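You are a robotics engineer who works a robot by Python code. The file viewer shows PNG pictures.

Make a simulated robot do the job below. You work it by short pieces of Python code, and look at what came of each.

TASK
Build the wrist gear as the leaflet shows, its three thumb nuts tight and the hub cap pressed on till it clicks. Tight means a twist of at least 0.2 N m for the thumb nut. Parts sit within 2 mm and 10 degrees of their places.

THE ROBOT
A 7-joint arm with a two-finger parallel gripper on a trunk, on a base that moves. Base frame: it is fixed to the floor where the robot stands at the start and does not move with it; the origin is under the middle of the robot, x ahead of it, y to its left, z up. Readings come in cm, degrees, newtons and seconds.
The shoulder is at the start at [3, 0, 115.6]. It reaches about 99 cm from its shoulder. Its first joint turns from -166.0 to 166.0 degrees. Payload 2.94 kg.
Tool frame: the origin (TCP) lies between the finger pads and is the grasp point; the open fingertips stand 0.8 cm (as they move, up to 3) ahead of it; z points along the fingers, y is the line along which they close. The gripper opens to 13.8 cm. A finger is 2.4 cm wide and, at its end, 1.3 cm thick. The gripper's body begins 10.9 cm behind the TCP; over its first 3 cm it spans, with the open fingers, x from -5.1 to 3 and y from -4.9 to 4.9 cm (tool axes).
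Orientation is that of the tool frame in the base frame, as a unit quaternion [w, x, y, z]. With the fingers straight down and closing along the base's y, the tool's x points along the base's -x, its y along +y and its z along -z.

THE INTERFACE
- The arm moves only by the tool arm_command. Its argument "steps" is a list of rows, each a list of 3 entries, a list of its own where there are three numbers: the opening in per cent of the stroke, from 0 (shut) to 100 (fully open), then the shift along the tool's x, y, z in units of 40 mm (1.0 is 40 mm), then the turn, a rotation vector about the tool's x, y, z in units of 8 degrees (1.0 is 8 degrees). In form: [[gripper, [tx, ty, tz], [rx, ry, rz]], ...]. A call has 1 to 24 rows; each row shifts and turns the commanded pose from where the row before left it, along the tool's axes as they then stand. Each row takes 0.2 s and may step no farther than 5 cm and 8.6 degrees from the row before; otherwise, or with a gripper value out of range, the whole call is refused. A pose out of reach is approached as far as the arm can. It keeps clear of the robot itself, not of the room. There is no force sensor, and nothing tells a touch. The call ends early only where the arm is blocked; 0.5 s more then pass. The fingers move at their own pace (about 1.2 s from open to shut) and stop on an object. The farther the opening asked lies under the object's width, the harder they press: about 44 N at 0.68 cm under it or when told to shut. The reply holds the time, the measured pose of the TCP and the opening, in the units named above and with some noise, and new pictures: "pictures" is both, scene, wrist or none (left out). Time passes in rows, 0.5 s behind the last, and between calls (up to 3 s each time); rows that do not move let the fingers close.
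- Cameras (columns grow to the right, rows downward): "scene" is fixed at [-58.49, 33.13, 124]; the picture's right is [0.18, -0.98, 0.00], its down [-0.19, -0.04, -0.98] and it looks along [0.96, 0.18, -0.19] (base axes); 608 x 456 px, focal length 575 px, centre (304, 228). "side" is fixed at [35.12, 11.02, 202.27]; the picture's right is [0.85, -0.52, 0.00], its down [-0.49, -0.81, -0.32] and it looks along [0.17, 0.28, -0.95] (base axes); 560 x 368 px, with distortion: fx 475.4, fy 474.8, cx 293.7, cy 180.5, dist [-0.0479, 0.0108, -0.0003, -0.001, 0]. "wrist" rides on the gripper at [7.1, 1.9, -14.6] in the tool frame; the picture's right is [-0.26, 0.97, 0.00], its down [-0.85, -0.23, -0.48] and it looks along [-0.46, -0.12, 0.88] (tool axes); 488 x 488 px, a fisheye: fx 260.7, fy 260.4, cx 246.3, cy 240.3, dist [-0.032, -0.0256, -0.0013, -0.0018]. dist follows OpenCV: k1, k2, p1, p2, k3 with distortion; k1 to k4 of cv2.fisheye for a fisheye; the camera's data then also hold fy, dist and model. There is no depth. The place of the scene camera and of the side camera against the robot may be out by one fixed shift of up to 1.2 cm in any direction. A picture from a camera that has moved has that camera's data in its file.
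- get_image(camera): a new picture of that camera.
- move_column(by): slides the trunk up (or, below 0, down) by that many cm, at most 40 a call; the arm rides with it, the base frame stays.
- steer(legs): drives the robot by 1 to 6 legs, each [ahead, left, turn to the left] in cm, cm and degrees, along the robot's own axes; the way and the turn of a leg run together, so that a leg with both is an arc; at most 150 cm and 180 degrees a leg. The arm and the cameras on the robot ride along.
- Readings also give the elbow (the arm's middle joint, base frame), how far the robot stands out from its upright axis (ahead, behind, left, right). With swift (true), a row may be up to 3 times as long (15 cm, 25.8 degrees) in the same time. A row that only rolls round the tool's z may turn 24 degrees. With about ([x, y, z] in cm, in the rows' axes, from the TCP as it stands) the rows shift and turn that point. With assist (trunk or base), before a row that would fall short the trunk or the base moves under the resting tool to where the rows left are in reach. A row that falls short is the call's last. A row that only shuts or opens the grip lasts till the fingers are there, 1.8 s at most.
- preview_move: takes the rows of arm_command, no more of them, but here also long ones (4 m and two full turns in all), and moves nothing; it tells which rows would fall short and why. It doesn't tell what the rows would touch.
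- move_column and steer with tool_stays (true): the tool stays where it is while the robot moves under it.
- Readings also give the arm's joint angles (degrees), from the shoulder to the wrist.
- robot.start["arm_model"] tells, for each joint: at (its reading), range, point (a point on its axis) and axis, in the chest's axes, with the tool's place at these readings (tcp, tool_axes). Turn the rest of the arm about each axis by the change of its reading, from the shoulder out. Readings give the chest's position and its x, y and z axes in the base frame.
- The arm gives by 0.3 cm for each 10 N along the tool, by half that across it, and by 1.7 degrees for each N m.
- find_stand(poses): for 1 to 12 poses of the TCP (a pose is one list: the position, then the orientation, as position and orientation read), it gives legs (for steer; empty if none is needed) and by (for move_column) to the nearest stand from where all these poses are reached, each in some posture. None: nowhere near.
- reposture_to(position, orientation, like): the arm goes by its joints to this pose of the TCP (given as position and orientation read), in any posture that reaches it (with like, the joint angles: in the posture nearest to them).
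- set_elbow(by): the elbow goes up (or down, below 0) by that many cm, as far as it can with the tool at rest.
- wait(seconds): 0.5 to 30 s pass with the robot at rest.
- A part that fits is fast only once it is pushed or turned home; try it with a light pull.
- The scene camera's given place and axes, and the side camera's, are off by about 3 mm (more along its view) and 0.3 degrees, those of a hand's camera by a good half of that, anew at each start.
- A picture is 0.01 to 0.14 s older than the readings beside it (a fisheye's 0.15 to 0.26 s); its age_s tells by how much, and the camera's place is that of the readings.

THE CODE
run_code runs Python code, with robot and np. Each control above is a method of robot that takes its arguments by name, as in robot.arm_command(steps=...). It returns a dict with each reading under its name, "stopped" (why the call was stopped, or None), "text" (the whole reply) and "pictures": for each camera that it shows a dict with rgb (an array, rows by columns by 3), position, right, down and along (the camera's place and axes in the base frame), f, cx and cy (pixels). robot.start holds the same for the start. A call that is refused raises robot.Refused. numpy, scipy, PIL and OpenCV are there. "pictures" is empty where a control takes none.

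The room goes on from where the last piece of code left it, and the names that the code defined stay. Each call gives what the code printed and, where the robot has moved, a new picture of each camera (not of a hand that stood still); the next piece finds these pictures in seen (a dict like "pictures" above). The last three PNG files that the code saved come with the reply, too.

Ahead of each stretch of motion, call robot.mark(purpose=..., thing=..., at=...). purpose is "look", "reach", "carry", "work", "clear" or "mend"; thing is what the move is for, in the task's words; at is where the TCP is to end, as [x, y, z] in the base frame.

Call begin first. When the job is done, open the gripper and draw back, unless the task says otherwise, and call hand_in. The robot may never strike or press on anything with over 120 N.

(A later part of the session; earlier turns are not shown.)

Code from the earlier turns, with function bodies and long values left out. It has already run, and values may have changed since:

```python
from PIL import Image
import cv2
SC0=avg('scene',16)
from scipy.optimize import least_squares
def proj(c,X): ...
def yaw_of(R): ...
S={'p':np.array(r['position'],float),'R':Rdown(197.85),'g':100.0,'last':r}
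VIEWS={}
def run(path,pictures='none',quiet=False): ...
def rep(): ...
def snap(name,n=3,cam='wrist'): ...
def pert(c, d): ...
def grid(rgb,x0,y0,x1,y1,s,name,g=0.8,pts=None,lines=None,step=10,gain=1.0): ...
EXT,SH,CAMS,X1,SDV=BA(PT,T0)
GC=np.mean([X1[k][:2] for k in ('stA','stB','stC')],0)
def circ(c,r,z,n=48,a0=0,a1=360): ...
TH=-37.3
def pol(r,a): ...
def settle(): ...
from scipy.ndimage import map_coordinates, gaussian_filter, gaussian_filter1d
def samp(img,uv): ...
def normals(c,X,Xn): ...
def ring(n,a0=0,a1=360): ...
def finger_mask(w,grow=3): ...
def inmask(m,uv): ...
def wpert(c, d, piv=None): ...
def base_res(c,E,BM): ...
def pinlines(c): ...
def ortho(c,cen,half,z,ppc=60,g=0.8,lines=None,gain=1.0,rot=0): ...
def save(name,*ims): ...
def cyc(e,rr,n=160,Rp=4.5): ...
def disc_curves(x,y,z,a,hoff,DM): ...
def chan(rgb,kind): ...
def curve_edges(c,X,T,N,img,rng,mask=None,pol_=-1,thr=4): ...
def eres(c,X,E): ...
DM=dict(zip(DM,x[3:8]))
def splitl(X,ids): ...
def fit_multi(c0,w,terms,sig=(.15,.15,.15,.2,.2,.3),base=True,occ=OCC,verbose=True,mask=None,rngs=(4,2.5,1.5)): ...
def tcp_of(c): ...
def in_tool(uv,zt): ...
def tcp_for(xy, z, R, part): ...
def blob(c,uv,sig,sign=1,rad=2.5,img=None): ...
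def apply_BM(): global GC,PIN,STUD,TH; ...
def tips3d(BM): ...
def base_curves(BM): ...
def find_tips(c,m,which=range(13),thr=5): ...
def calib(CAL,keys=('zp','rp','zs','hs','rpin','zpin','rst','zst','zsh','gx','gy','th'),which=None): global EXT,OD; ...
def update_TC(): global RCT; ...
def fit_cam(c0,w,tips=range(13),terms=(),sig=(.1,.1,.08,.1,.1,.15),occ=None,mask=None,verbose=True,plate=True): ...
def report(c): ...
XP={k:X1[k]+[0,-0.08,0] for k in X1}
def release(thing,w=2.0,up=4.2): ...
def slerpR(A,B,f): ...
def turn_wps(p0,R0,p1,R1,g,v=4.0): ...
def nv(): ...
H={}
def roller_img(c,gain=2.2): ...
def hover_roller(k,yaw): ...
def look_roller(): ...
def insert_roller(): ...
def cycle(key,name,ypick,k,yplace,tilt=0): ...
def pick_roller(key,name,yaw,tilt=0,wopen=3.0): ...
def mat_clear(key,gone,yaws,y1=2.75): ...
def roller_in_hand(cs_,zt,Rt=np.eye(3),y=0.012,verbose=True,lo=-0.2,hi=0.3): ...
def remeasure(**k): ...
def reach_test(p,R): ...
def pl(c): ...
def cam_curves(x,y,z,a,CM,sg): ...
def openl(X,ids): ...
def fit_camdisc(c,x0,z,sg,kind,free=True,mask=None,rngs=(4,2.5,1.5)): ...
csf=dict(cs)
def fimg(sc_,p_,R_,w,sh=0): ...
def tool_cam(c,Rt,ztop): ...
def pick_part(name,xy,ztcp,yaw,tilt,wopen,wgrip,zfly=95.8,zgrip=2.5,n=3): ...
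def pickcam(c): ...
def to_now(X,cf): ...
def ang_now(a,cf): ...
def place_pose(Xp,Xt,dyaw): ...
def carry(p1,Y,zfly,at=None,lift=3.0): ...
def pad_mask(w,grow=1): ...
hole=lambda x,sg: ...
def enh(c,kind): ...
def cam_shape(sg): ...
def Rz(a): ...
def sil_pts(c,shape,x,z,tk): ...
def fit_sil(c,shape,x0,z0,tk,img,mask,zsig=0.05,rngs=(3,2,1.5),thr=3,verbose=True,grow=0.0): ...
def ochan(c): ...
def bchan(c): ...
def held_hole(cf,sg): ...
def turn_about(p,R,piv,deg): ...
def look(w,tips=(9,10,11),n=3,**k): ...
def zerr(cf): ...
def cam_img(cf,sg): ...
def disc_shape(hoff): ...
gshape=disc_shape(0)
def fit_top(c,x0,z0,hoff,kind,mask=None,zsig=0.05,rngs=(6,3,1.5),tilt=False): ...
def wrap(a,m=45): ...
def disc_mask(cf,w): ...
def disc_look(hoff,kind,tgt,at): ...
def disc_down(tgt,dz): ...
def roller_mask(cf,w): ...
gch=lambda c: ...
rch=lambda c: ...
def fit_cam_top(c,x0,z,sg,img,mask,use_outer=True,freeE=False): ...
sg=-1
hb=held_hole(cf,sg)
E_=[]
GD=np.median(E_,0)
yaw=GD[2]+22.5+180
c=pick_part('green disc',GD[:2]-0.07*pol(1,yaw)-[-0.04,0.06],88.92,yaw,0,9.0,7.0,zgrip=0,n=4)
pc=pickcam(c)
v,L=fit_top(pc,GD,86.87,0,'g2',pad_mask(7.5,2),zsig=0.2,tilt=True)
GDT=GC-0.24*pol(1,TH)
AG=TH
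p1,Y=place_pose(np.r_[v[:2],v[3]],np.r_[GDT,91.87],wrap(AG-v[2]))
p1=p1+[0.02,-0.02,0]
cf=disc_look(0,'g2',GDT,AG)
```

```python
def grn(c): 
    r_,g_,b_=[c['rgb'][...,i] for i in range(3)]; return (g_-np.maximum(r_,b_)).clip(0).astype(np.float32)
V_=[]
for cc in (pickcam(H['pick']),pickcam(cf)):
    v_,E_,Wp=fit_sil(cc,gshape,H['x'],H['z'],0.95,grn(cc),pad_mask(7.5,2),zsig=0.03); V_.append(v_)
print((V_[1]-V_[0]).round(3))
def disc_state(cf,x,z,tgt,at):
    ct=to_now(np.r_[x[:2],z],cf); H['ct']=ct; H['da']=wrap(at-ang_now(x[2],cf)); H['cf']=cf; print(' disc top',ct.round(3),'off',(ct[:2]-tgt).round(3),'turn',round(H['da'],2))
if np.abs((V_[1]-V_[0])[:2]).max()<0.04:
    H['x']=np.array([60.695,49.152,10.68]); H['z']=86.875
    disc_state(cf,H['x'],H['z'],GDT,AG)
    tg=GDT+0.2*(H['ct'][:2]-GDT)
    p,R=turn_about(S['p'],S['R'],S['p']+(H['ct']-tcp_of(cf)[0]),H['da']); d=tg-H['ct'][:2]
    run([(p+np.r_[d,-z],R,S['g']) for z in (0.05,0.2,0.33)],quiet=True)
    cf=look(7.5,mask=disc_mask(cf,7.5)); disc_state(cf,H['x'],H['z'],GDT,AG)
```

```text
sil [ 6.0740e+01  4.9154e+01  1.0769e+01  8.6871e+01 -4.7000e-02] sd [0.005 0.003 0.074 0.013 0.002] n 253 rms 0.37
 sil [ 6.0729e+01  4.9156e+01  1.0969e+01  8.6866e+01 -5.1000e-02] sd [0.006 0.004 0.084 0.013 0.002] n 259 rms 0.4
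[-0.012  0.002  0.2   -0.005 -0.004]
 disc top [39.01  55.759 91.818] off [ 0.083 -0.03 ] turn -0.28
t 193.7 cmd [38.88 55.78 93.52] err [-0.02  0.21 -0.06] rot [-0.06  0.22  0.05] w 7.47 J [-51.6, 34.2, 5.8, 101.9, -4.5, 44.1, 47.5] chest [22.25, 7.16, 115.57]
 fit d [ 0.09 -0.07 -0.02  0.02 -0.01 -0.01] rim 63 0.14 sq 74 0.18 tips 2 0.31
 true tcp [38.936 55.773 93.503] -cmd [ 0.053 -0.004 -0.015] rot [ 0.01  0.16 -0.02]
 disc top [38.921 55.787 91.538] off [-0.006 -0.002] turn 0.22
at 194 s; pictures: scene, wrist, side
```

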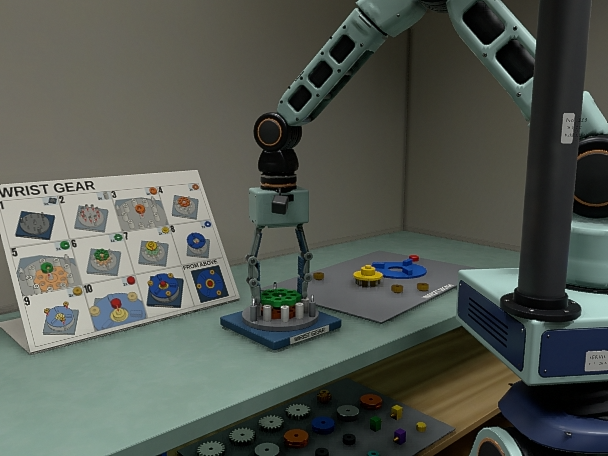

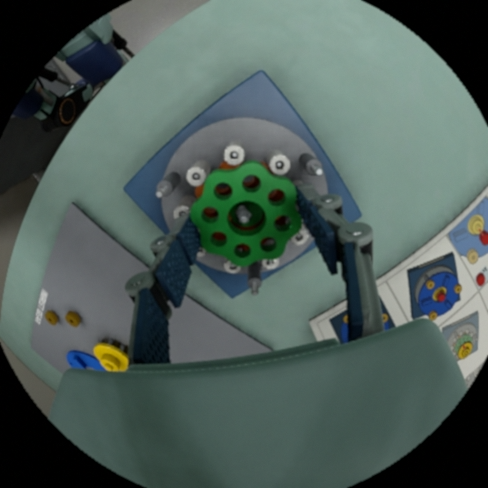

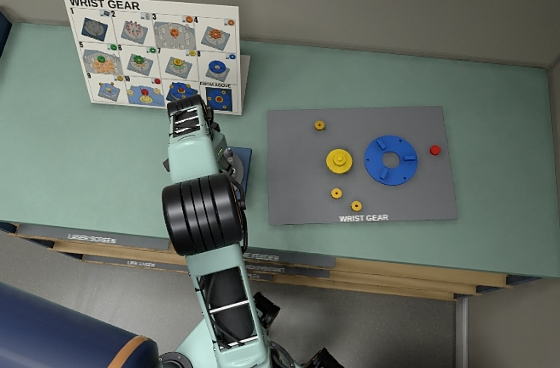

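```python
p=S['p']+[-0.005,0,-0.11]; run([(p,S['R'],S['g'])]*2,quiet=True)
release('green disc',w=8.4,up=2.6); cf=look(8.4,n=4)
v,L=fit_top(cf,[*GDT,AG],90.0,0,'g2',roller_mask(cf,8.4),zsig=0.5,tilt=True,rngs=(4,2,1.5)); print(v[:2]-GDT,wrap(v[2]-AG))
grid(cf['rgb'],165,125,335,295,6,'a.png',lines=[proj(cf,l) for l in L[:1]],gain=1.4)
sc_=snap('sctmp',4,'scene'); u=proj(csf,np.r_[GC,90])[0]; grid(sc_['rgb'],u[0]-42,u[1]-18,u[0]+42,u[1]+24,12,'b.png')
```

```text
t 196.2 cmd [38.88 55.78 96.01] err [0.14 0.16 0.03] rot [-0.06  0.22  0.05] w 8.34 J [-51.4, 31.8, 6.0, 101.0, -4.2, 47.4, 47.2] chest [22.25, 7.16, 115.57]
 fit d [ 0.07 -0.15 -0.02  0.01 -0.03 -0.06] rim 70 0.12 sq 78 0.24 tips 3 0.33
 true tcp [38.981 55.832 96.053] -cmd [0.103 0.054 0.045] rot [-0.03  0.07  0.01]
 disc [ 38.942  55.841 -36.245  90.037  -0.613   0.256] n 230 rms 0.42
[0.01488078 0.05190968] 1.0950943404971767
at 196 s; pictures: scene, wrist, side, a.png, b.png
```

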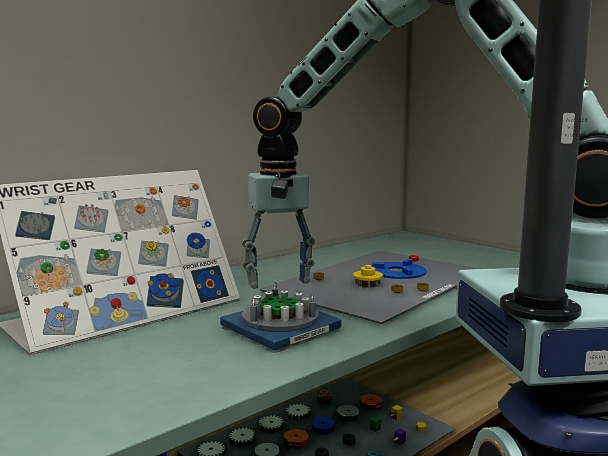

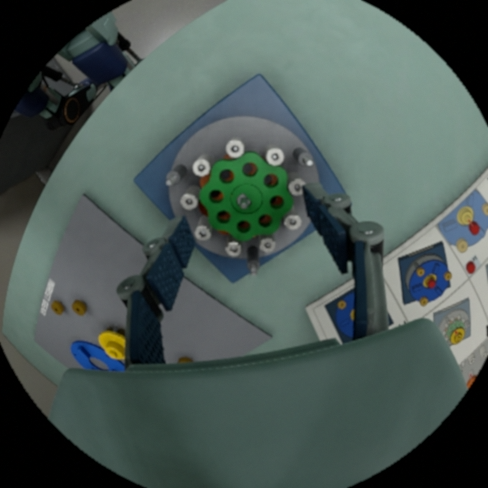

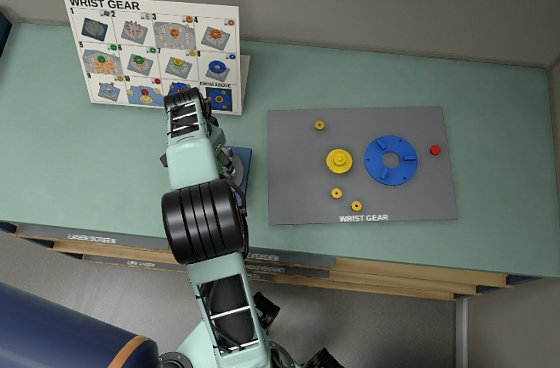

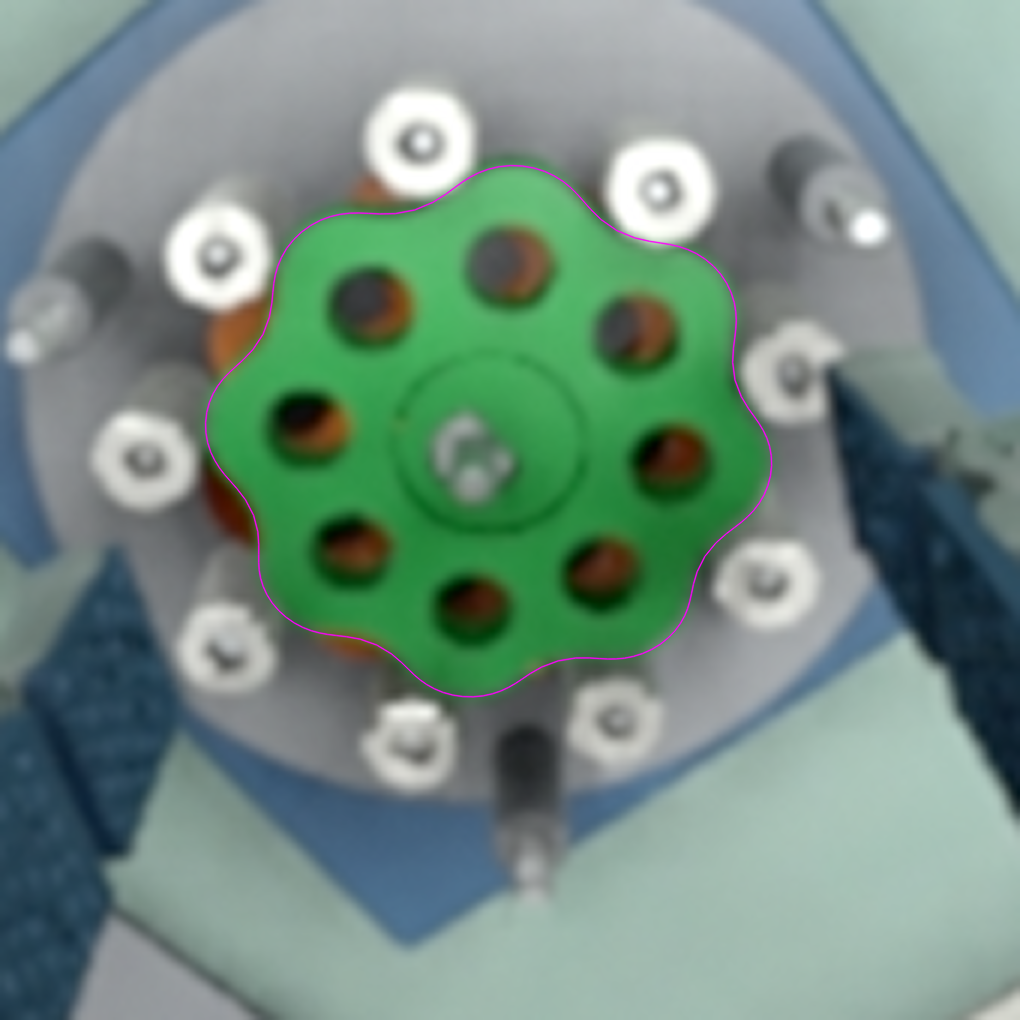

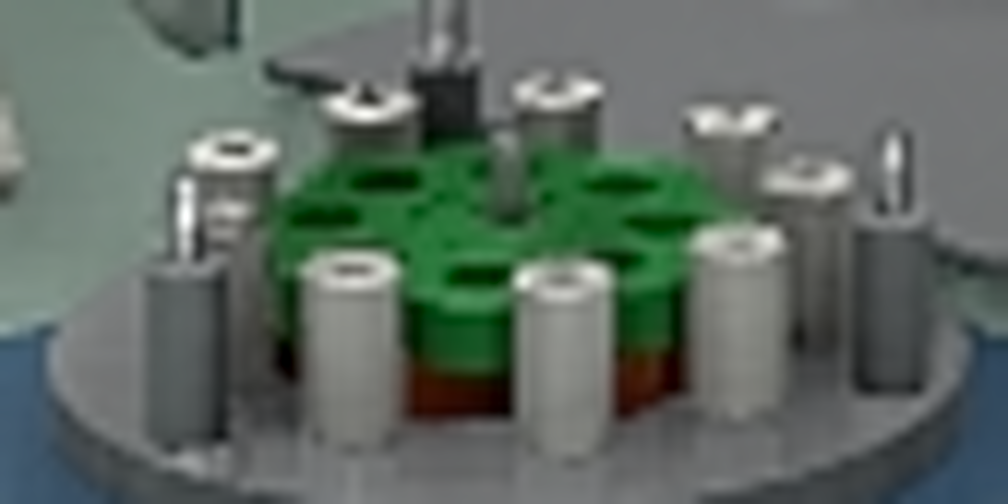

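```python
GREEN=v.copy(); GV=cf
HB=XP['hubtop'].copy(); cand=[]
for vn,d in VIEWS.items():
    if vn.startswith('w') and vn not in('w0','w1'):
        c=pert(d,EXT); dd=c['position']-np.r_[HB[:2],87]; el=np.degrees(np.arctan2(dd[2],np.hypot(*dd[:2]))); w=d['read']['gripper_width']
        P=proj(c,circ(HB,3.2,87,8))
        if (P>6).all() and (P<482).all() and inmask(finger_mask(w,0),P).sum()<=2: cand.append((vn,round(np.linalg.norm(dd),1),round(el),round(np.degrees(np.arctan2(dd[1],dd[0]))%360)))
print(cand)
ims=[]
for vn,_,el,az in sorted([c_ for c_ in cand if c_[2]<52],key=lambda a:a[1])[:5]:
    c=pert(VIEWS[vn],EXT); u=proj(c,np.r_[HB[:2],87.5])[0]; x0,y0=np.clip(u-36,0,488-72); ims.append(grid(c['rgb'],x0,y0,x0+72,y0+72,6,None,gain=1.7)); print(vn,el,az)
u=proj(csf,np.r_[HB[:2],87.8])[0]
save('a.png',*ims[:3]); save('b.png',*ims[3:],grid(sc_['rgb'],u[0]-20,u[1]-16,u[0]+20,u[1]+14,18,None,gain=1.5))
```

```text
[('w2', np.float64(31.8), 51, 180), ('w3', np.float64(26.6), 41, 179), ('w4', np.float64(42.5), 32, 159), ('w5', np.float64(42.2), 32, 159), ('w6', np.float64(40.7), 29, 158), ('w8', np.float64(21.4), 55, 139), ('w9', np.float64(45.4), 30, 169), ('w10', np.float64(43.9), 27, 169), ('w11', np.float64(17.9), 75, 49), ('w12', np.float64(35.9), 39, 164), ('w14', np.float64(18.6), 71, 333), ('w30', np.float64(38.6), 30, 175), ('w31', np.float64(38.1), 27, 176), ('w32', np.float64(38.1), 27, 176), ('w33', np.float64(37.9), 27, 176), ('w34', np.float64(37.6), 27, 176), ('w35', np.float64(39.6), 32, 176), ('w46', np.float64(41.3), 31, 165), ('w47', np.float64(41.0), 31, 165), ('w48', np.float64(41.0), 31, 165), ('w49', np.float64(41.1), 31, 165), ('w50', np.float64(41.0), 31, 165), ('w51', np.float64(42.4), 34, 165)]
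w3 41 179
w2 51 180
w12 39 164
w34 27 176
w33 27 176
at 196 s; pictures: a.png, b.png
```

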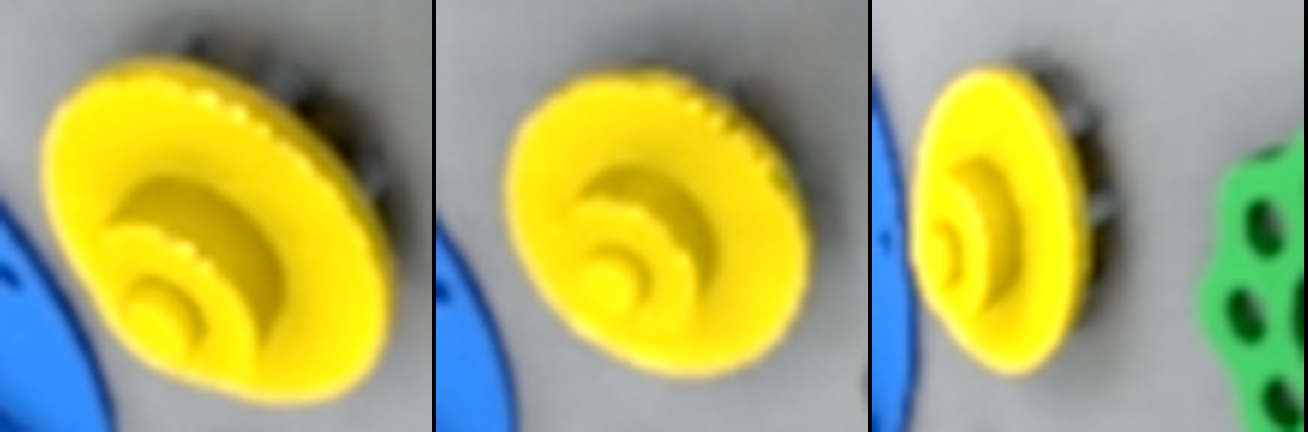

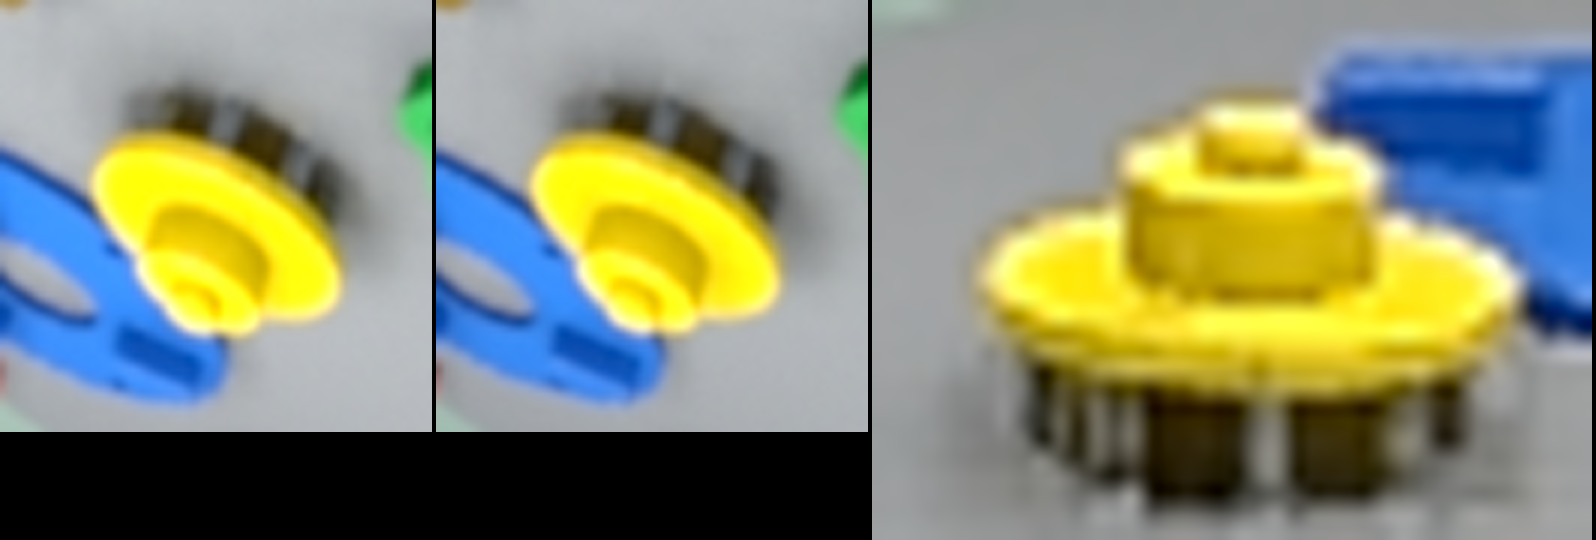

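```python
def ychan(c): r_,g_,b_=[c['rgb'][...,i] for i in range(3)]; return ((r_+g_)/2-b_).astype(np.float32)
def cyl_sil(c,xy,r,z0,z1,n=60):
    o,t=ring(n); d=c['position'][:2]-xy; face=(o[:,:2]@d)>r
    return np.c_[xy+r*o[:,:2],np.where(face,z0,z1)],t,o,face
def fit_flange(c,xy,par,mask=None,free=False,rngs=(4,2,1.5)):
    v=np.r_[xy,par]
    for rng in rngs:
        X,T,N,face=cyl_sil(c,v[:2],*v[2:]); dd=c['position']-np.r_[v[:2],88]; steep=np.arctan2(dd[2],np.hypot(*dd[:2]))>np.radians(50)
        E_=curve_edges(c,X,T,N,ychan(c),rng,mask,thr=6)
        if not steep:
            cosang=N[E_[0],:2]@dd[:2]/np.linalg.norm(dd[:2]); keep=cosang>-0.7; E_=tuple(e[keep] for e in E_)
        cur=lambda v:np.c_[v[:2]+v[2]*N[:,:2],np.where(face,v[3],v[4])]
        s=least_squares(lambda v:np.r_[eres(c,cur(v),E_)/0.25,(v[2:]-par)/(np.array([0.2,0.1,0.02]) if free else 0.001)],v,loss='soft_l1'); v=s.x
    return v,eres(c,cur(v),E_).std()
cS=dict(csf); cS['rgb']=np.mean([sc_['rgb'],SC0['rgb']],0); cS0=dict(csf); cS0['rgb']=sc_['rgb']
HP=np.array([3.2,87.8,88.25])
for vn in ('w11','w14','w8','w2'):
    c=pert(VIEWS[vn],EXT); print(vn,*[np.round(a,3) for a in fit_flange(c,HB[:2],HP,finger_mask(1.4,0),free=True)])
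u=proj(csf,np.r_[HB[:2],87.8])[0]
L=[proj(csf,circ(HB,r_,z)) for r_,z in ((3.2,87.8),(3.2,88.25),(1.55,88.25),(1.55,89.55),(0.62,90.07),(2.55,85.92))]
c=pert(VIEWS['w14'],EXT); v,_=fit_flange(c,HB[:2],HP,finger_mask(1.4,0)); u2=proj(c,np.r_[v[:2],88.5])[0]
save('a.png',grid(sc_['rgb'],u[0]-20,u[1]-16,u[0]+20,u[1]+14,18,None,gain=1.3,lines=L),grid(c['rgb'],u2[0]-58,u2[1]-55,u2[0]+58,u2[1]+55,5,None,lines=[proj(c,circ(v,r_,z)) for r_,z in ((3.2,88.25),(1.55,89.55),(0.62,90.07))]))
rows=[]
for vn in ('sc','w3','w12','w30','w31','w33','w35','w6','w10','w48'):
    c=cS0 if vn=='sc' else pert(VIEWS[vn],EXT); v,e=fit_flange(c,HB[:2],HP,None); print(vn,v[:2].round(2),round(e,2),end='; ')
    A=np.arange(100,260,0.125); Z=np.linspace(86.9,85.9,40); aa,zz=np.meshgrid(np.radians(A),Z)
    uv=proj(c,np.c_[(v[0]+2.55*np.cos(aa)).ravel(),(v[1]+2.55*np.sin(aa)).ravel(),zz.ravel()]).reshape(40,-1,2).astype(np.float32)-0.5
    im=cv2.remap(c['rgb'].astype(np.float32),uv[...,0],uv[...,1],cv2.INTER_CUBIC)*2; im[:3,::80]=[255,0,0]; im[:8,::360]=[255,0,255]; rows.append(np.clip(im,0,255).astype(np.uint8))
Image.fromarray(np.concatenate(rows,0)).save('b.png')
```

```text
w11 [67.603 41.955  3.29  87.876 88.248] 0.176
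w14 [67.663 41.947  3.28  87.847 88.248] 0.16
w8 [67.566 41.931  3.267 87.812 88.25 ] 0.274
w2 [67.469 42.009  3.222 87.784 88.251] 0.209
sc [66.87 41.84] 0.35; w3 [67.53 42.  ] 0.5; w12 [67.34 41.86] 0.43; w30 [67.32 42.02] 0.53; w31 [67.22 41.89] 0.53; w33 [67.21 41.98] 0.49; w35 [67.24 41.83] 0.46; w6 [67.33 42.11] 0.49; w10 [67.33 41.98] 0.47; w48 [67.41 42.07] 0.49;
at 196 s; pictures: a.png, b.png
```

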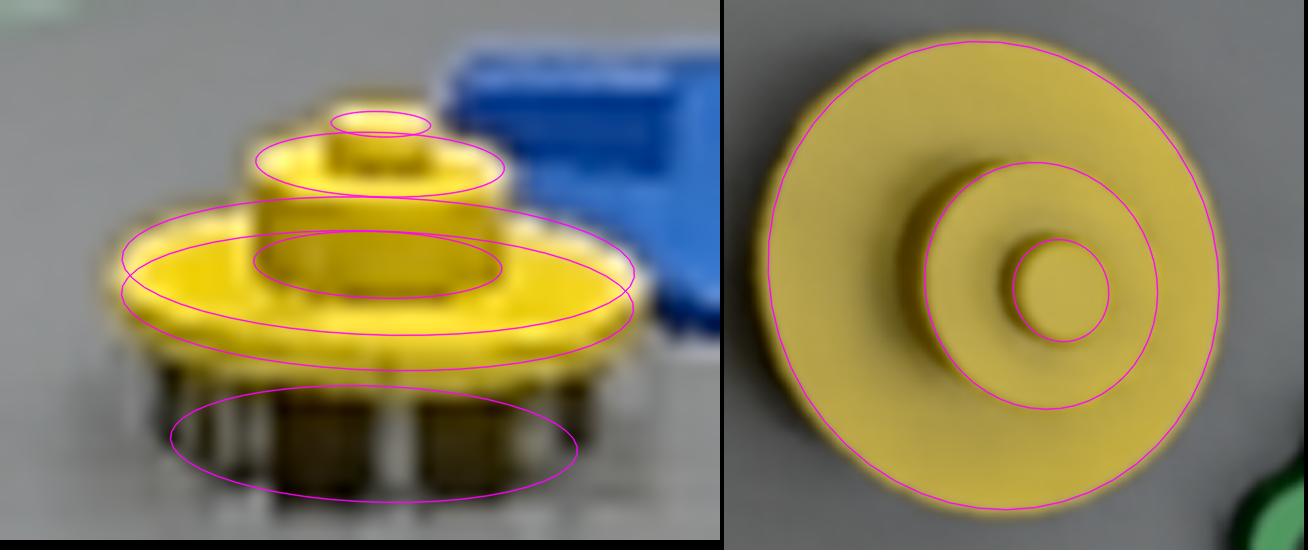

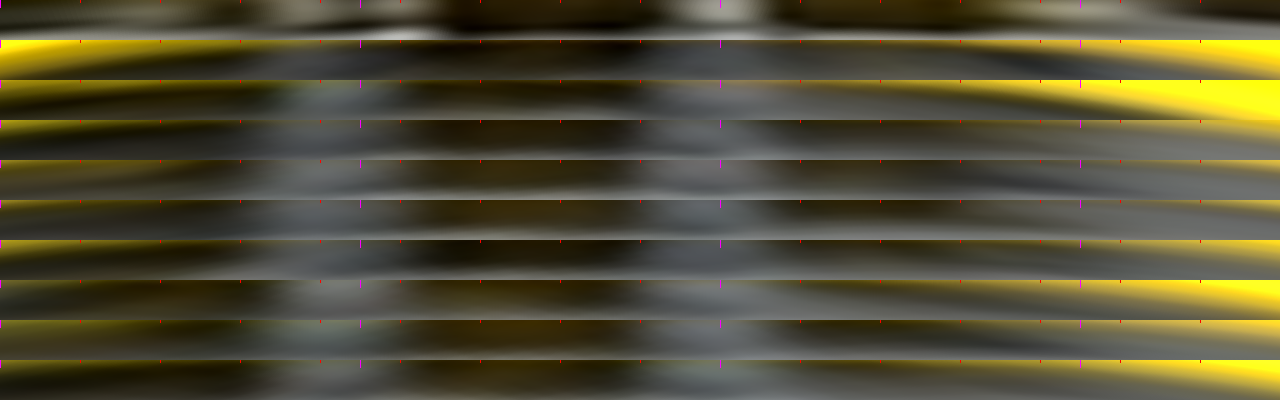

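```python
HC=np.array([67.59,41.96]); HP=np.array([3.28,87.70,88.15])
res=[]
for vn in ('sc','w3','w12','w30','w31','w32','w33','w34','w35','w4','w6','w9','w10','w46','w48','w51'):
    c=cS0 if vn=='sc' else pert(VIEWS[vn],EXT); v,e=fit_flange(c,HC,HP,None)
    # turn the camera so that the known centre falls on the fitted one
    a=np.r_[v[:2],87.9]-c['position']; b=np.r_[HC,87.9]-c['position']; a/=np.linalg.norm(a); b/=np.linalg.norm(b)
    c2=wpert(c,np.r_[0,0,0,np.degrees(np.cross(a,b))])
    dd=c['position'][:2]-HC; az=np.degrees(np.arctan2(dd[1],dd[0]))%360
    A=np.arange(110,260,0.25); Z=np.linspace(86.55 if vn not in('w3','w12') else 86.3,86.1,8); aa,zz=np.meshgrid(np.radians(A),Z)
    uv=proj(c2,np.c_[(HC[0]+2.55*np.cos(aa)).ravel(),(HC[1]+2.55*np.sin(aa)).ravel(),zz.ravel()])
    pr=samp(c['rgb'][...,2],uv).reshape(8,-1).mean(0); out=[]
    for a0 in (142.5,187.5,232.5):
        if abs(a0-az)>50: continue
        w=6.6/np.cos(np.radians(a0-az)); G=gaussian_filter1d(pr,6,order=1)
        l=(A>a0-w-6)&(A<a0-1); r_=(A>a0+1)&(A<a0+w+6); al=A[l][G[l].argmax()]; ar=A[r_][G[r_].argmin()]
        out.append((round((al+ar)/2,1),round(ar-al,1)))
    print(vn,round(az),(v[:2]-HC).round(2),round(e,2),out); res.append(out)
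```

```text
sc 184 [-0.38 -0.09] 0.41 [(np.float64(143.5), np.float64(21.5)), (np.float64(190.2), np.float64(10.0)), (np.float64(238.5), np.float64(19.5))]
w3 179 [0.09 0.05] 0.48 [(np.float64(137.8), np.float64(12.0)), (np.float64(188.4), np.float64(15.8))]
w12 164 [-0.1  -0.16] 0.46 [(np.float64(141.4), np.float64(12.8)), (np.float64(189.8), np.float64(15.5))]
w30 175 [-0.09  0.02] 0.59 [(np.float64(140.5), np.float64(18.5)), (np.float64(187.8), np.float64(16.5))]
w31 176 [-0.15 -0.11] 0.61 [(np.float64(140.2), np.float64(18.0)), (np.float64(187.5), np.float64(16.5))]
w32 176 [-0.42 -0.07] 0.6 [(np.float64(140.6), np.float64(18.8)), (np.float64(187.4), np.float64(16.2))]
w33 176 [-0.16 -0.02] 0.56 [(np.float64(140.5), np.float64(19.5)), (np.float64(187.9), np.float64(15.2))]
w34 176 [-0.14 -0.03] 0.65 [(np.float64(141.1), np.float64(18.8)), (np.float64(188.0), np.float64(16.5))]
w35 176 [-0.16 -0.17] 0.52 [(np.float64(140.0), np.float64(20.0)), (np.float64(187.9), np.float64(17.2))]
w4 159 [-0.11  0.  ] 0.5 [(np.float64(141.1), np.float64(15.2)), (np.float64(188.8), np.float64(19.5))]
w6 159 [-0.06  0.02] 0.58 [(np.float64(141.0), np.float64(15.0)), (np.float64(188.2), np.float64(18.5))]
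w9 169 [ 0.17 -0.06] 0.52 [(np.float64(140.6), np.float64(16.2)), (np.float64(187.8), np.float64(17.5))]
w10 169 [-0.05 -0.05] 0.54 [(np.float64(140.2), np.float64(16.5)), (np.float64(188.0), np.float64(16.5))]
w46 165 [ 0.07 -0.06] 0.55 [(np.float64(141.1), np.float64(16.2)), (np.float64(187.9), np.float64(17.2))]
w48 165 [0.01 0.03] 0.53 [(np.float64(140.6), np.float64(15.2)), (np.float64(188.5), np.float64(17.5))]
w51 165 [ 0.13 -0.03] 0.48 [(np.float64(140.8), np.float64(15.5)), (np.float64(189.0), np.float64(17.0))]
at 196 s; pictures: none, as the robot has not moved
```

```python
yaw=228
c=pick_part('yellow hub',HC-0.07*pol(1,yaw)-[-0.02,0.05],91.5,yaw,0,4.4,2.65,zgrip=0,n=4,zfly=96.0)
print(H['w']); assert 2.8<H['w']<3.4
pc=pickcam(c); mk=pad_mask(H['w'],2)
v,e=fit_flange(pc,HC,HP,mk,free=True); print(v.round(3),e); H['x']=np.r_[v[:2],7.8]; H['z']=88.15; HPK=v[2:].copy()
p1,Y=place_pose(np.r_[v[:2],85.92],np.r_[GREEN[:2],91.0],0.5); print(p1)
carry(p1,Y,98.6,at=p1-[0,0,91.0-88.25],lift=4.0)
def hub_mask(c,w):
    m=(finger_mask(w)).astype(np.uint8); P=proj(pickcam(c),np.r_[circ(H['x'],3.4,88.2),circ(H['x'],3.4,87.7),circ(H['x'],2.9,85.9)])
    cv2.fillConvexPoly(m,cv2.convexHull(P.astype(np.int32)),1); return m>0
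c=snap(nv(),4); cf=fit_cam(pert(c,EXT),H['w'],tips=[9,10,11],mask=hub_mask(c,H['w'])); report(cf); H['cf']=cf
v2,e=fit_flange(pickcam(c),v[:2],HPK,mk); print(v2.round(3),e)
hb=to_now(np.r_[v2[:2],85.92],cf); print(hb,hb[:2]-GC,hb[:2]-GREEN[:2])
sc_=snap('sctmp',6,'scene'); u=proj(csf,hb+[0,0,1.2])[0]
L=[proj(csf,circ(hb,3.28,hb[2]+d)) for d in (1.8,2.25)]+[(proj(csf,[np.r_[hb[:2]+pol(2.55,ang_now(7.8,cf)+45*k),hb[2]+z] for z in (0,0.5)]),(0,255,255)) for k in range(8)]
pc=pickcam(c)
save('a.png',grid(sc_['rgb'],u[0]-24,u[1]-14,u[0]+24,u[1]+16,15,None,gain=1.5),grid(sc_['rgb'],u[0]-24,u[1]-14,u[0]+24,u[1]+16,15,None,gain=1.5,lines=L))
grid(c['rgb'],175,145,320,285,5,'b.png',lines=[proj(pc,circ(v2,r_,z)) for r_,z in ((v2[2],v2[4]),(1.55,89.55),(0.62,90.07))])
```

```text
t 200.6 cmd [67.66 41.96 91.5 ] err [0.11 0.17 0.02] rot [-0.26  0.01 -0.2 ] w 3.13 J [-16.2, 42.2, 6.6, 91.0, -6.3, 47.2, -4.5] chest [22.25, 7.16, 115.57]
 cam tcp [67.68 41.94 91.48] z used 91.5
3.13
[67.58  41.912  3.288 87.815 88.147] 0.11512741392454583
[39.0179863  55.89151429 96.5784187 ]
t 204.2 cmd [39.02 55.89 96.58] err [-0.07  0.05  0.12] rot [ 0.01  0.26 -0.24] w 3.13 J [-47.1, 31.6, 11.5, 100.5, -7.7, 49.0, 31.6] chest [22.25, 7.16, 115.57]
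 fit d [ 0.06 -0.1  -0.03 -0.   -0.05 -0.03] rim 64 0.15 sq 70 0.21 tips 2 0.16
 true tcp [38.996 55.888 96.794] -cmd [-0.022 -0.004  0.215] rot [-0.15  0.34 -0.15]
[67.557 41.895  3.287 87.815 88.147] 0.30962285858787353
[38.86341194 55.80525683 91.21623164] [-0.25454998  0.16177016] [-0.07861855 -0.03570977]
at 204 s; pictures: scene, wrist, side, a.png, b.png
```

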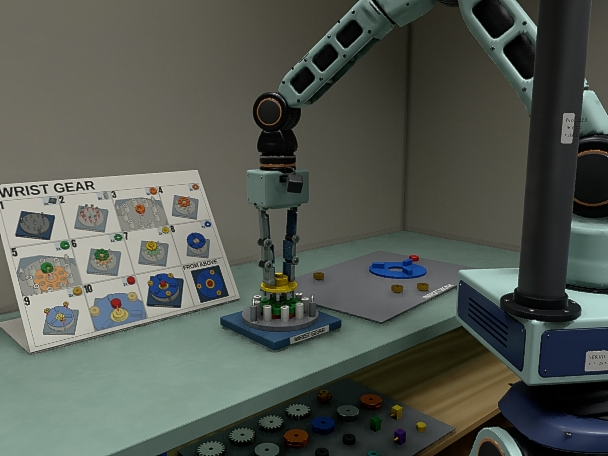

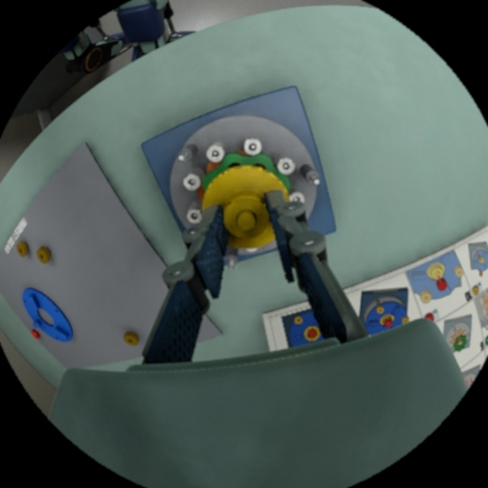

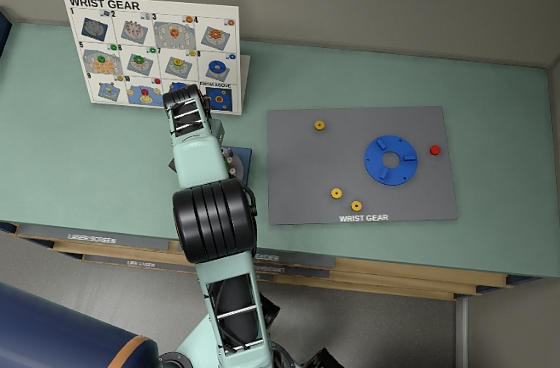

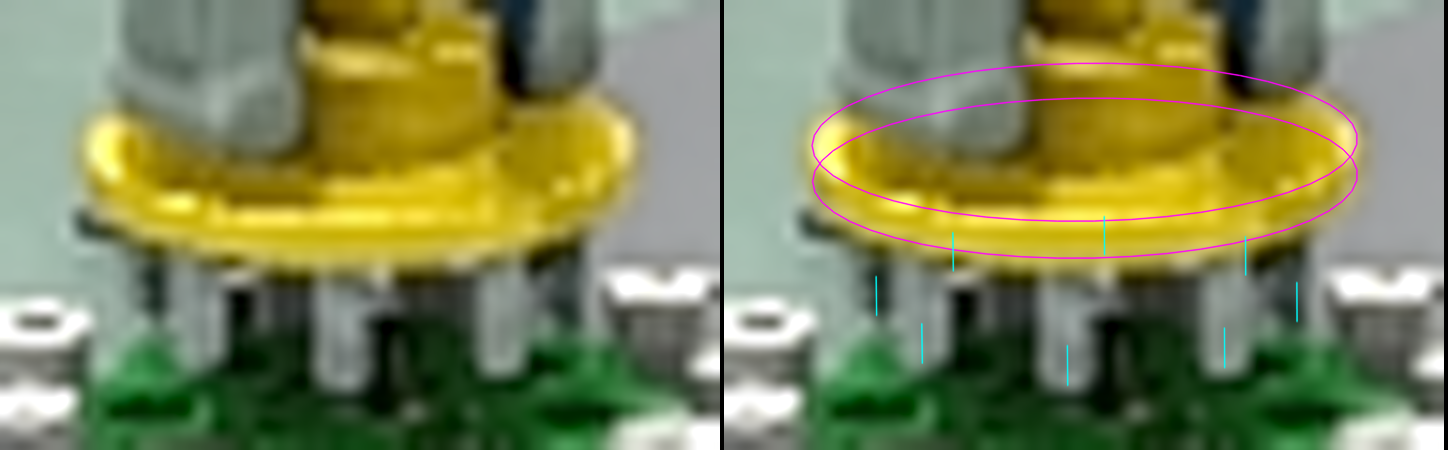

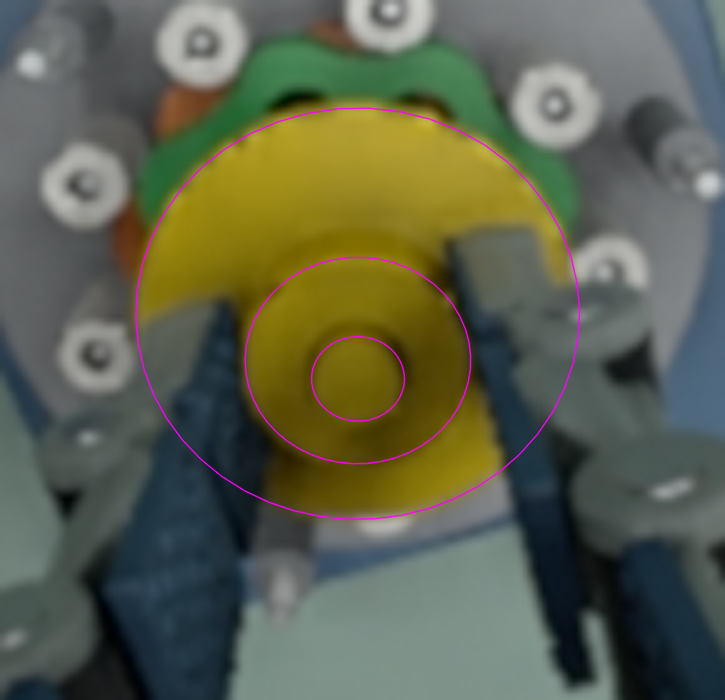

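```python
H['x']=np.array([67.575,41.908,7.8])
def hub_now(cf): return to_now(np.r_[H['x'][:2],85.92],cf)
hb=hub_now(cf); t1=GREEN[:2]*0.75+GC*0.25; d=t1-hb[:2]; d2=GC*0.85+GREEN[:2]*0.15-hb[:2]; p=S['p'].copy(); R,g=S['R'],S['g']; dz=hb[2]-89.6
run([(p+np.r_[d,-z],R,g) for z in (0.2,0.55,0.95,1.3)]+[(p+np.r_[(d+d2)/2,-dz+0.1],R,g),(p+np.r_[d2,-dz],R,g)],quiet=True)
cf=look(H['w'],mask=hub_mask(cf,H['w'])); hb=hub_now(cf); print(hb,hb[:2]-GC,ang_now(7.8,cf))
def hub_imgs(cf):
    sc_=snap('sctmp',3,'scene'); u=proj(csf,np.r_[GC,91])[0]; pc=pickcam(cf); hb=hub_now(cf)
    save('a.png',grid(sc_['rgb'],u[0]-30,u[1]-18,u[0]+30,u[1]+16,12,None,gain=1.3,lines=[proj(csf,circ(hb,3.28,hb[2]+d)) for d in (1.85,2.25)]),grid(cf['rgb'],190,150,305,280,4,None,lines=[proj(pc,circ(H['x'],r_,z)) for r_,z in ((3.28,88.15),(1.55,89.55),(0.62,90.07))]))
hub_imgs(cf)
```

```text
t 206.4 cmd [39.23 55.75 94.96] err [-0.04  0.03  0.03] rot [ 0.01  0.26 -0.24] w 3.13 J [-47.0, 33.2, 11.1, 101.3, -8.1, 46.6, 31.5] chest [22.26, 7.16, 115.57]
 fit d [ 0.14 -0.03 -0.04  0.06 -0.02  0.01] rim 62 0.17 sq 72 0.28 tips 2 0.19
 true tcp [39.257 55.727 95.011] -cmd [ 0.029 -0.019  0.049] rot [-0.26  0.25 -0.21]
[39.15094218 55.64763456 89.43345237] [0.03298027 0.00414789] 8.090521029174246
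at 206 s; pictures: scene, wrist, side, a.png
```

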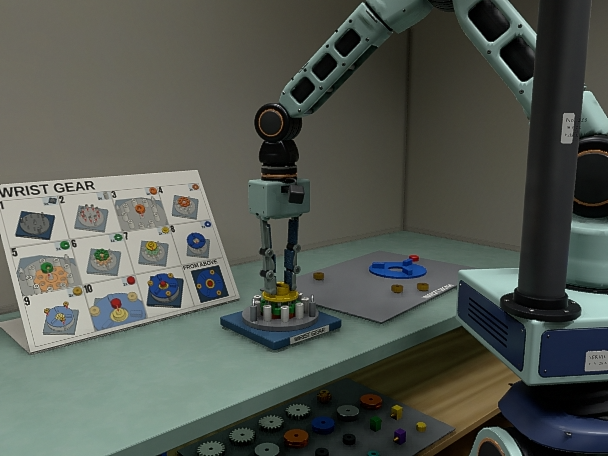

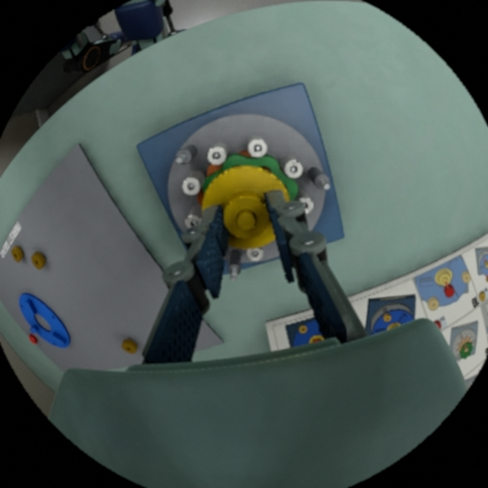

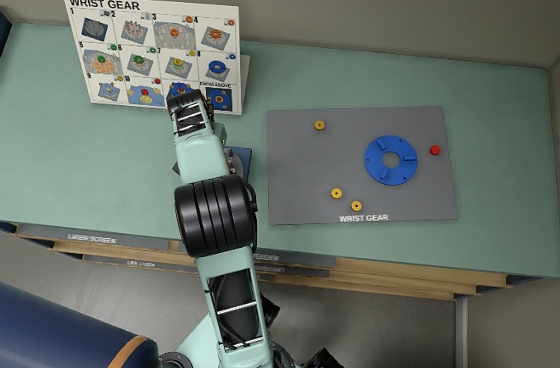

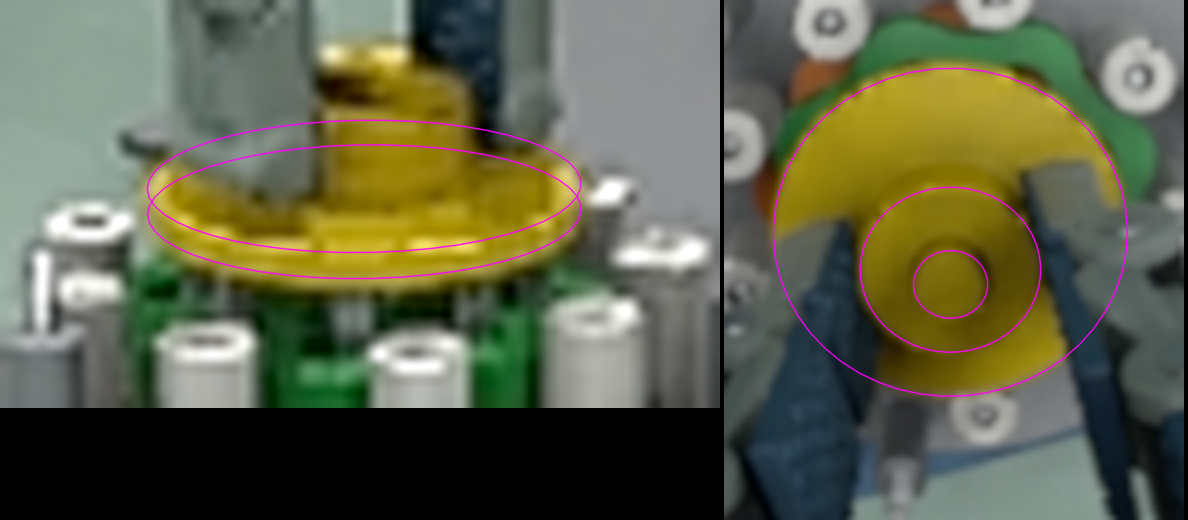

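```python
p=S['p']+[-0.02,0,0]; R,g=S['R'],S['g']
run([(p-[0,0,z],R,g) for z in (0.2,0.45,0.75)],quiet=True)
cf=look(H['w'],mask=hub_mask(cf,H['w'])); hb=hub_now(cf); print(hb,hb[:2]-GC)
if zerr(cf)<0.17:
    dz=hb[2]-88.2+0.12; p=S['p'].copy()
    run([(p-[0,0,z],R,g) for z in (dz/2,dz)],quiet=True)
    cf=look(H['w'],mask=hub_mask(cf,H['w'])); hb=hub_now(cf); print(hb,hb[:2]-GC)
hub_imgs(cf)
```

```text
t 207.7 cmd [39.21 55.75 94.21] err [-0.04 -0.07  0.07] rot [-0.2   0.16 -0.19] w 3.13 J [-47.2, 33.9, 11.0, 101.5, -8.3, 45.7, 31.7] chest [22.25, 7.16, 115.57]
 fit d [ 0.06  0.09 -0.15  0.07  0.    0.01] rim 61 0.16 sq 70 0.23 tips 3 0.2
 true tcp [39.247 55.697 94.254] -cmd [ 0.04  -0.049  0.042] rot [-0.23  0.29 -0.16]
[39.13801994 55.62028891 88.67680924] [ 0.02005802 -0.02319776]
t 208.8 cmd [39.21 55.75 93.62] err [0.08 0.11 0.25] rot [-0.14  0.31 -0.09] w 3.13 J [-47.2, 34.4, 10.9, 101.4, -8.4, 45.3, 31.7] chest [22.23, 7.11, 115.57]
 fit d [ 0.05 -0.07  0.04  0.   -0.01 -0.08] rim 61 0.17 sq 70 0.22 tips 2 0.19
 true tcp [39.256 55.721 93.935] -cmd [ 0.048 -0.025  0.32 ] rot [-0.2   0.28 -0.11]
[39.14712893 55.64661962 88.35755659] [0.02916702 0.00313295]
at 209 s; pictures: scene, wrist, side, a.png
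```

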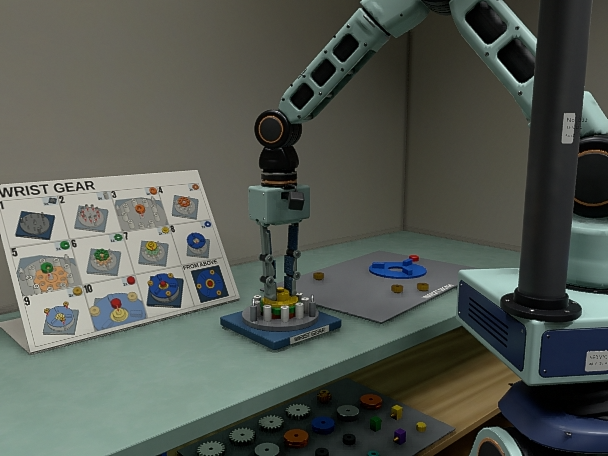

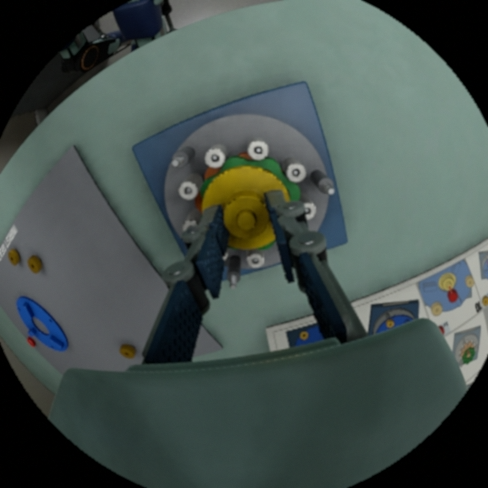

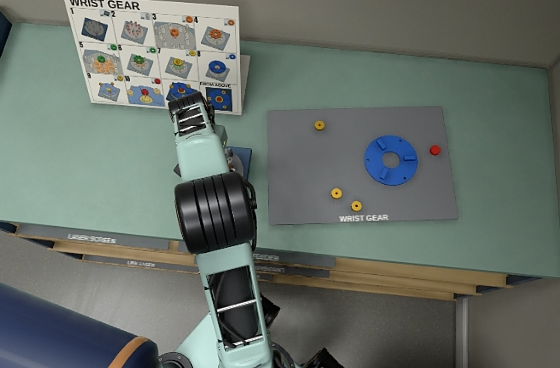

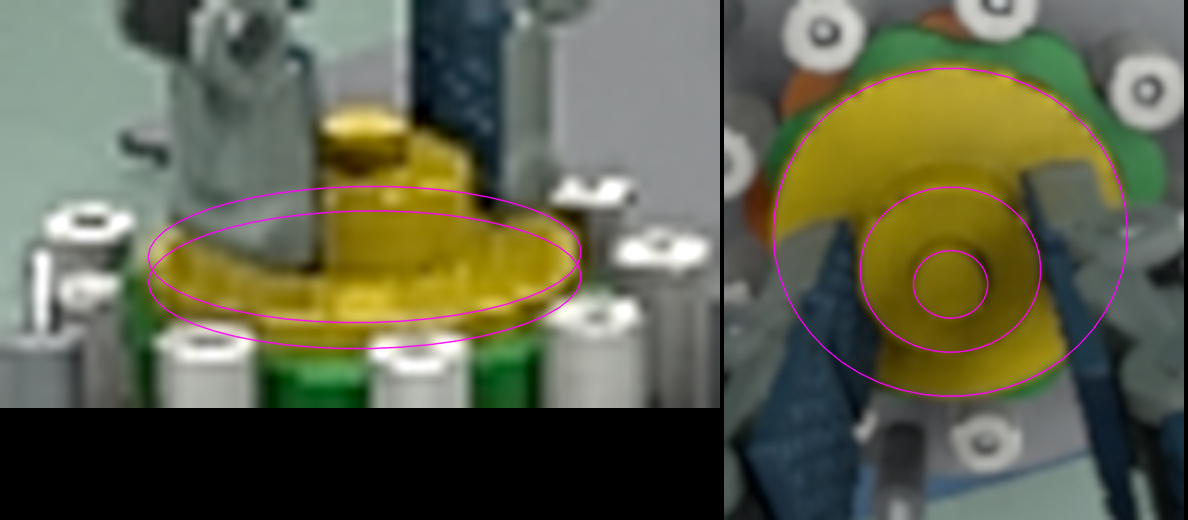

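```python
run([(S['p']+[0,0,0.28],S['R'],S['g'])],quiet=True)
release('yellow hub',w=3.8,up=3.2); rep()
def bluech(c): r_,g_,b_=[c['rgb'][...,i] for i in range(3)]; return (b_-r_).astype(np.float32)
CV={'ro':7.0,'ri':2.2,'rh':6.1,'hr':0.33}
def cover_shape(CV):
    o,t=ring(120); o2,t2=ring(48); o3,t3=ring(16)
    X=np.concatenate([CV['ro']*o,CV['ri']*o2]+[np.r_[pol(CV['rh'],120*k),0]+CV['hr']*o3 for k in range(3)]); T=np.concatenate([t,t2,t3,t3,t3]); N=np.concatenate([o,-o2,-o3,-o3,-o3])
    ids=np.r_[np.zeros(120),np.ones(48),np.repeat([2,3,4],16)]
    def inside(P):
        r_=np.hypot(*P.T); ok=(r_<CV['ro'])&(r_>CV['ri'])
        for k in range(3): ok&=np.hypot(*(P-pol(CV['rh'],120*k)).T)>CV['hr']
        return ok
    return X,T,N,ids,inside
c=pert(VIEWS['w36'],EXT); print(VIEWS['w36']['cmd'][0]); CC=np.array([79.85,35.8])
save('a.png',ortho(c,CC,7.6,86.4,42),ortho(c,CC,7.6,87.5,42))
c2=pert(VIEWS['w23'],EXT); c3_=pert(VIEWS['w14'],EXT); print(VIEWS['w23']['cmd'][0],c2['position'],c['position'],c3_['position'])
save('b.png',ortho(c2,CC,7.6,86.4,42),ortho(c3_,CC,7.6,86.4,42))
```

```text
t 210.9 cmd [39.21 55.75 97.1 ] err [-0.03 -0.12  0.02] rot [-0.16 -0.2  -0.24] w 3.74 J [-47.1, 30.9, 11.3, 100.8, -7.9, 49.2, 31.5] chest [22.25, 7.14, 115.57]
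[88.11867616 44.54832872 89.2       ]
[86.65086164 28.4887549  89.91445657] [ 91.03383873  22.65284625 104.30589182] [ 80.23413795  39.71000557 102.34261235] [ 73.04262547  39.16264273 104.5160438 ]
at 211 s; pictures: scene, wrist, side, a.png, b.png
```

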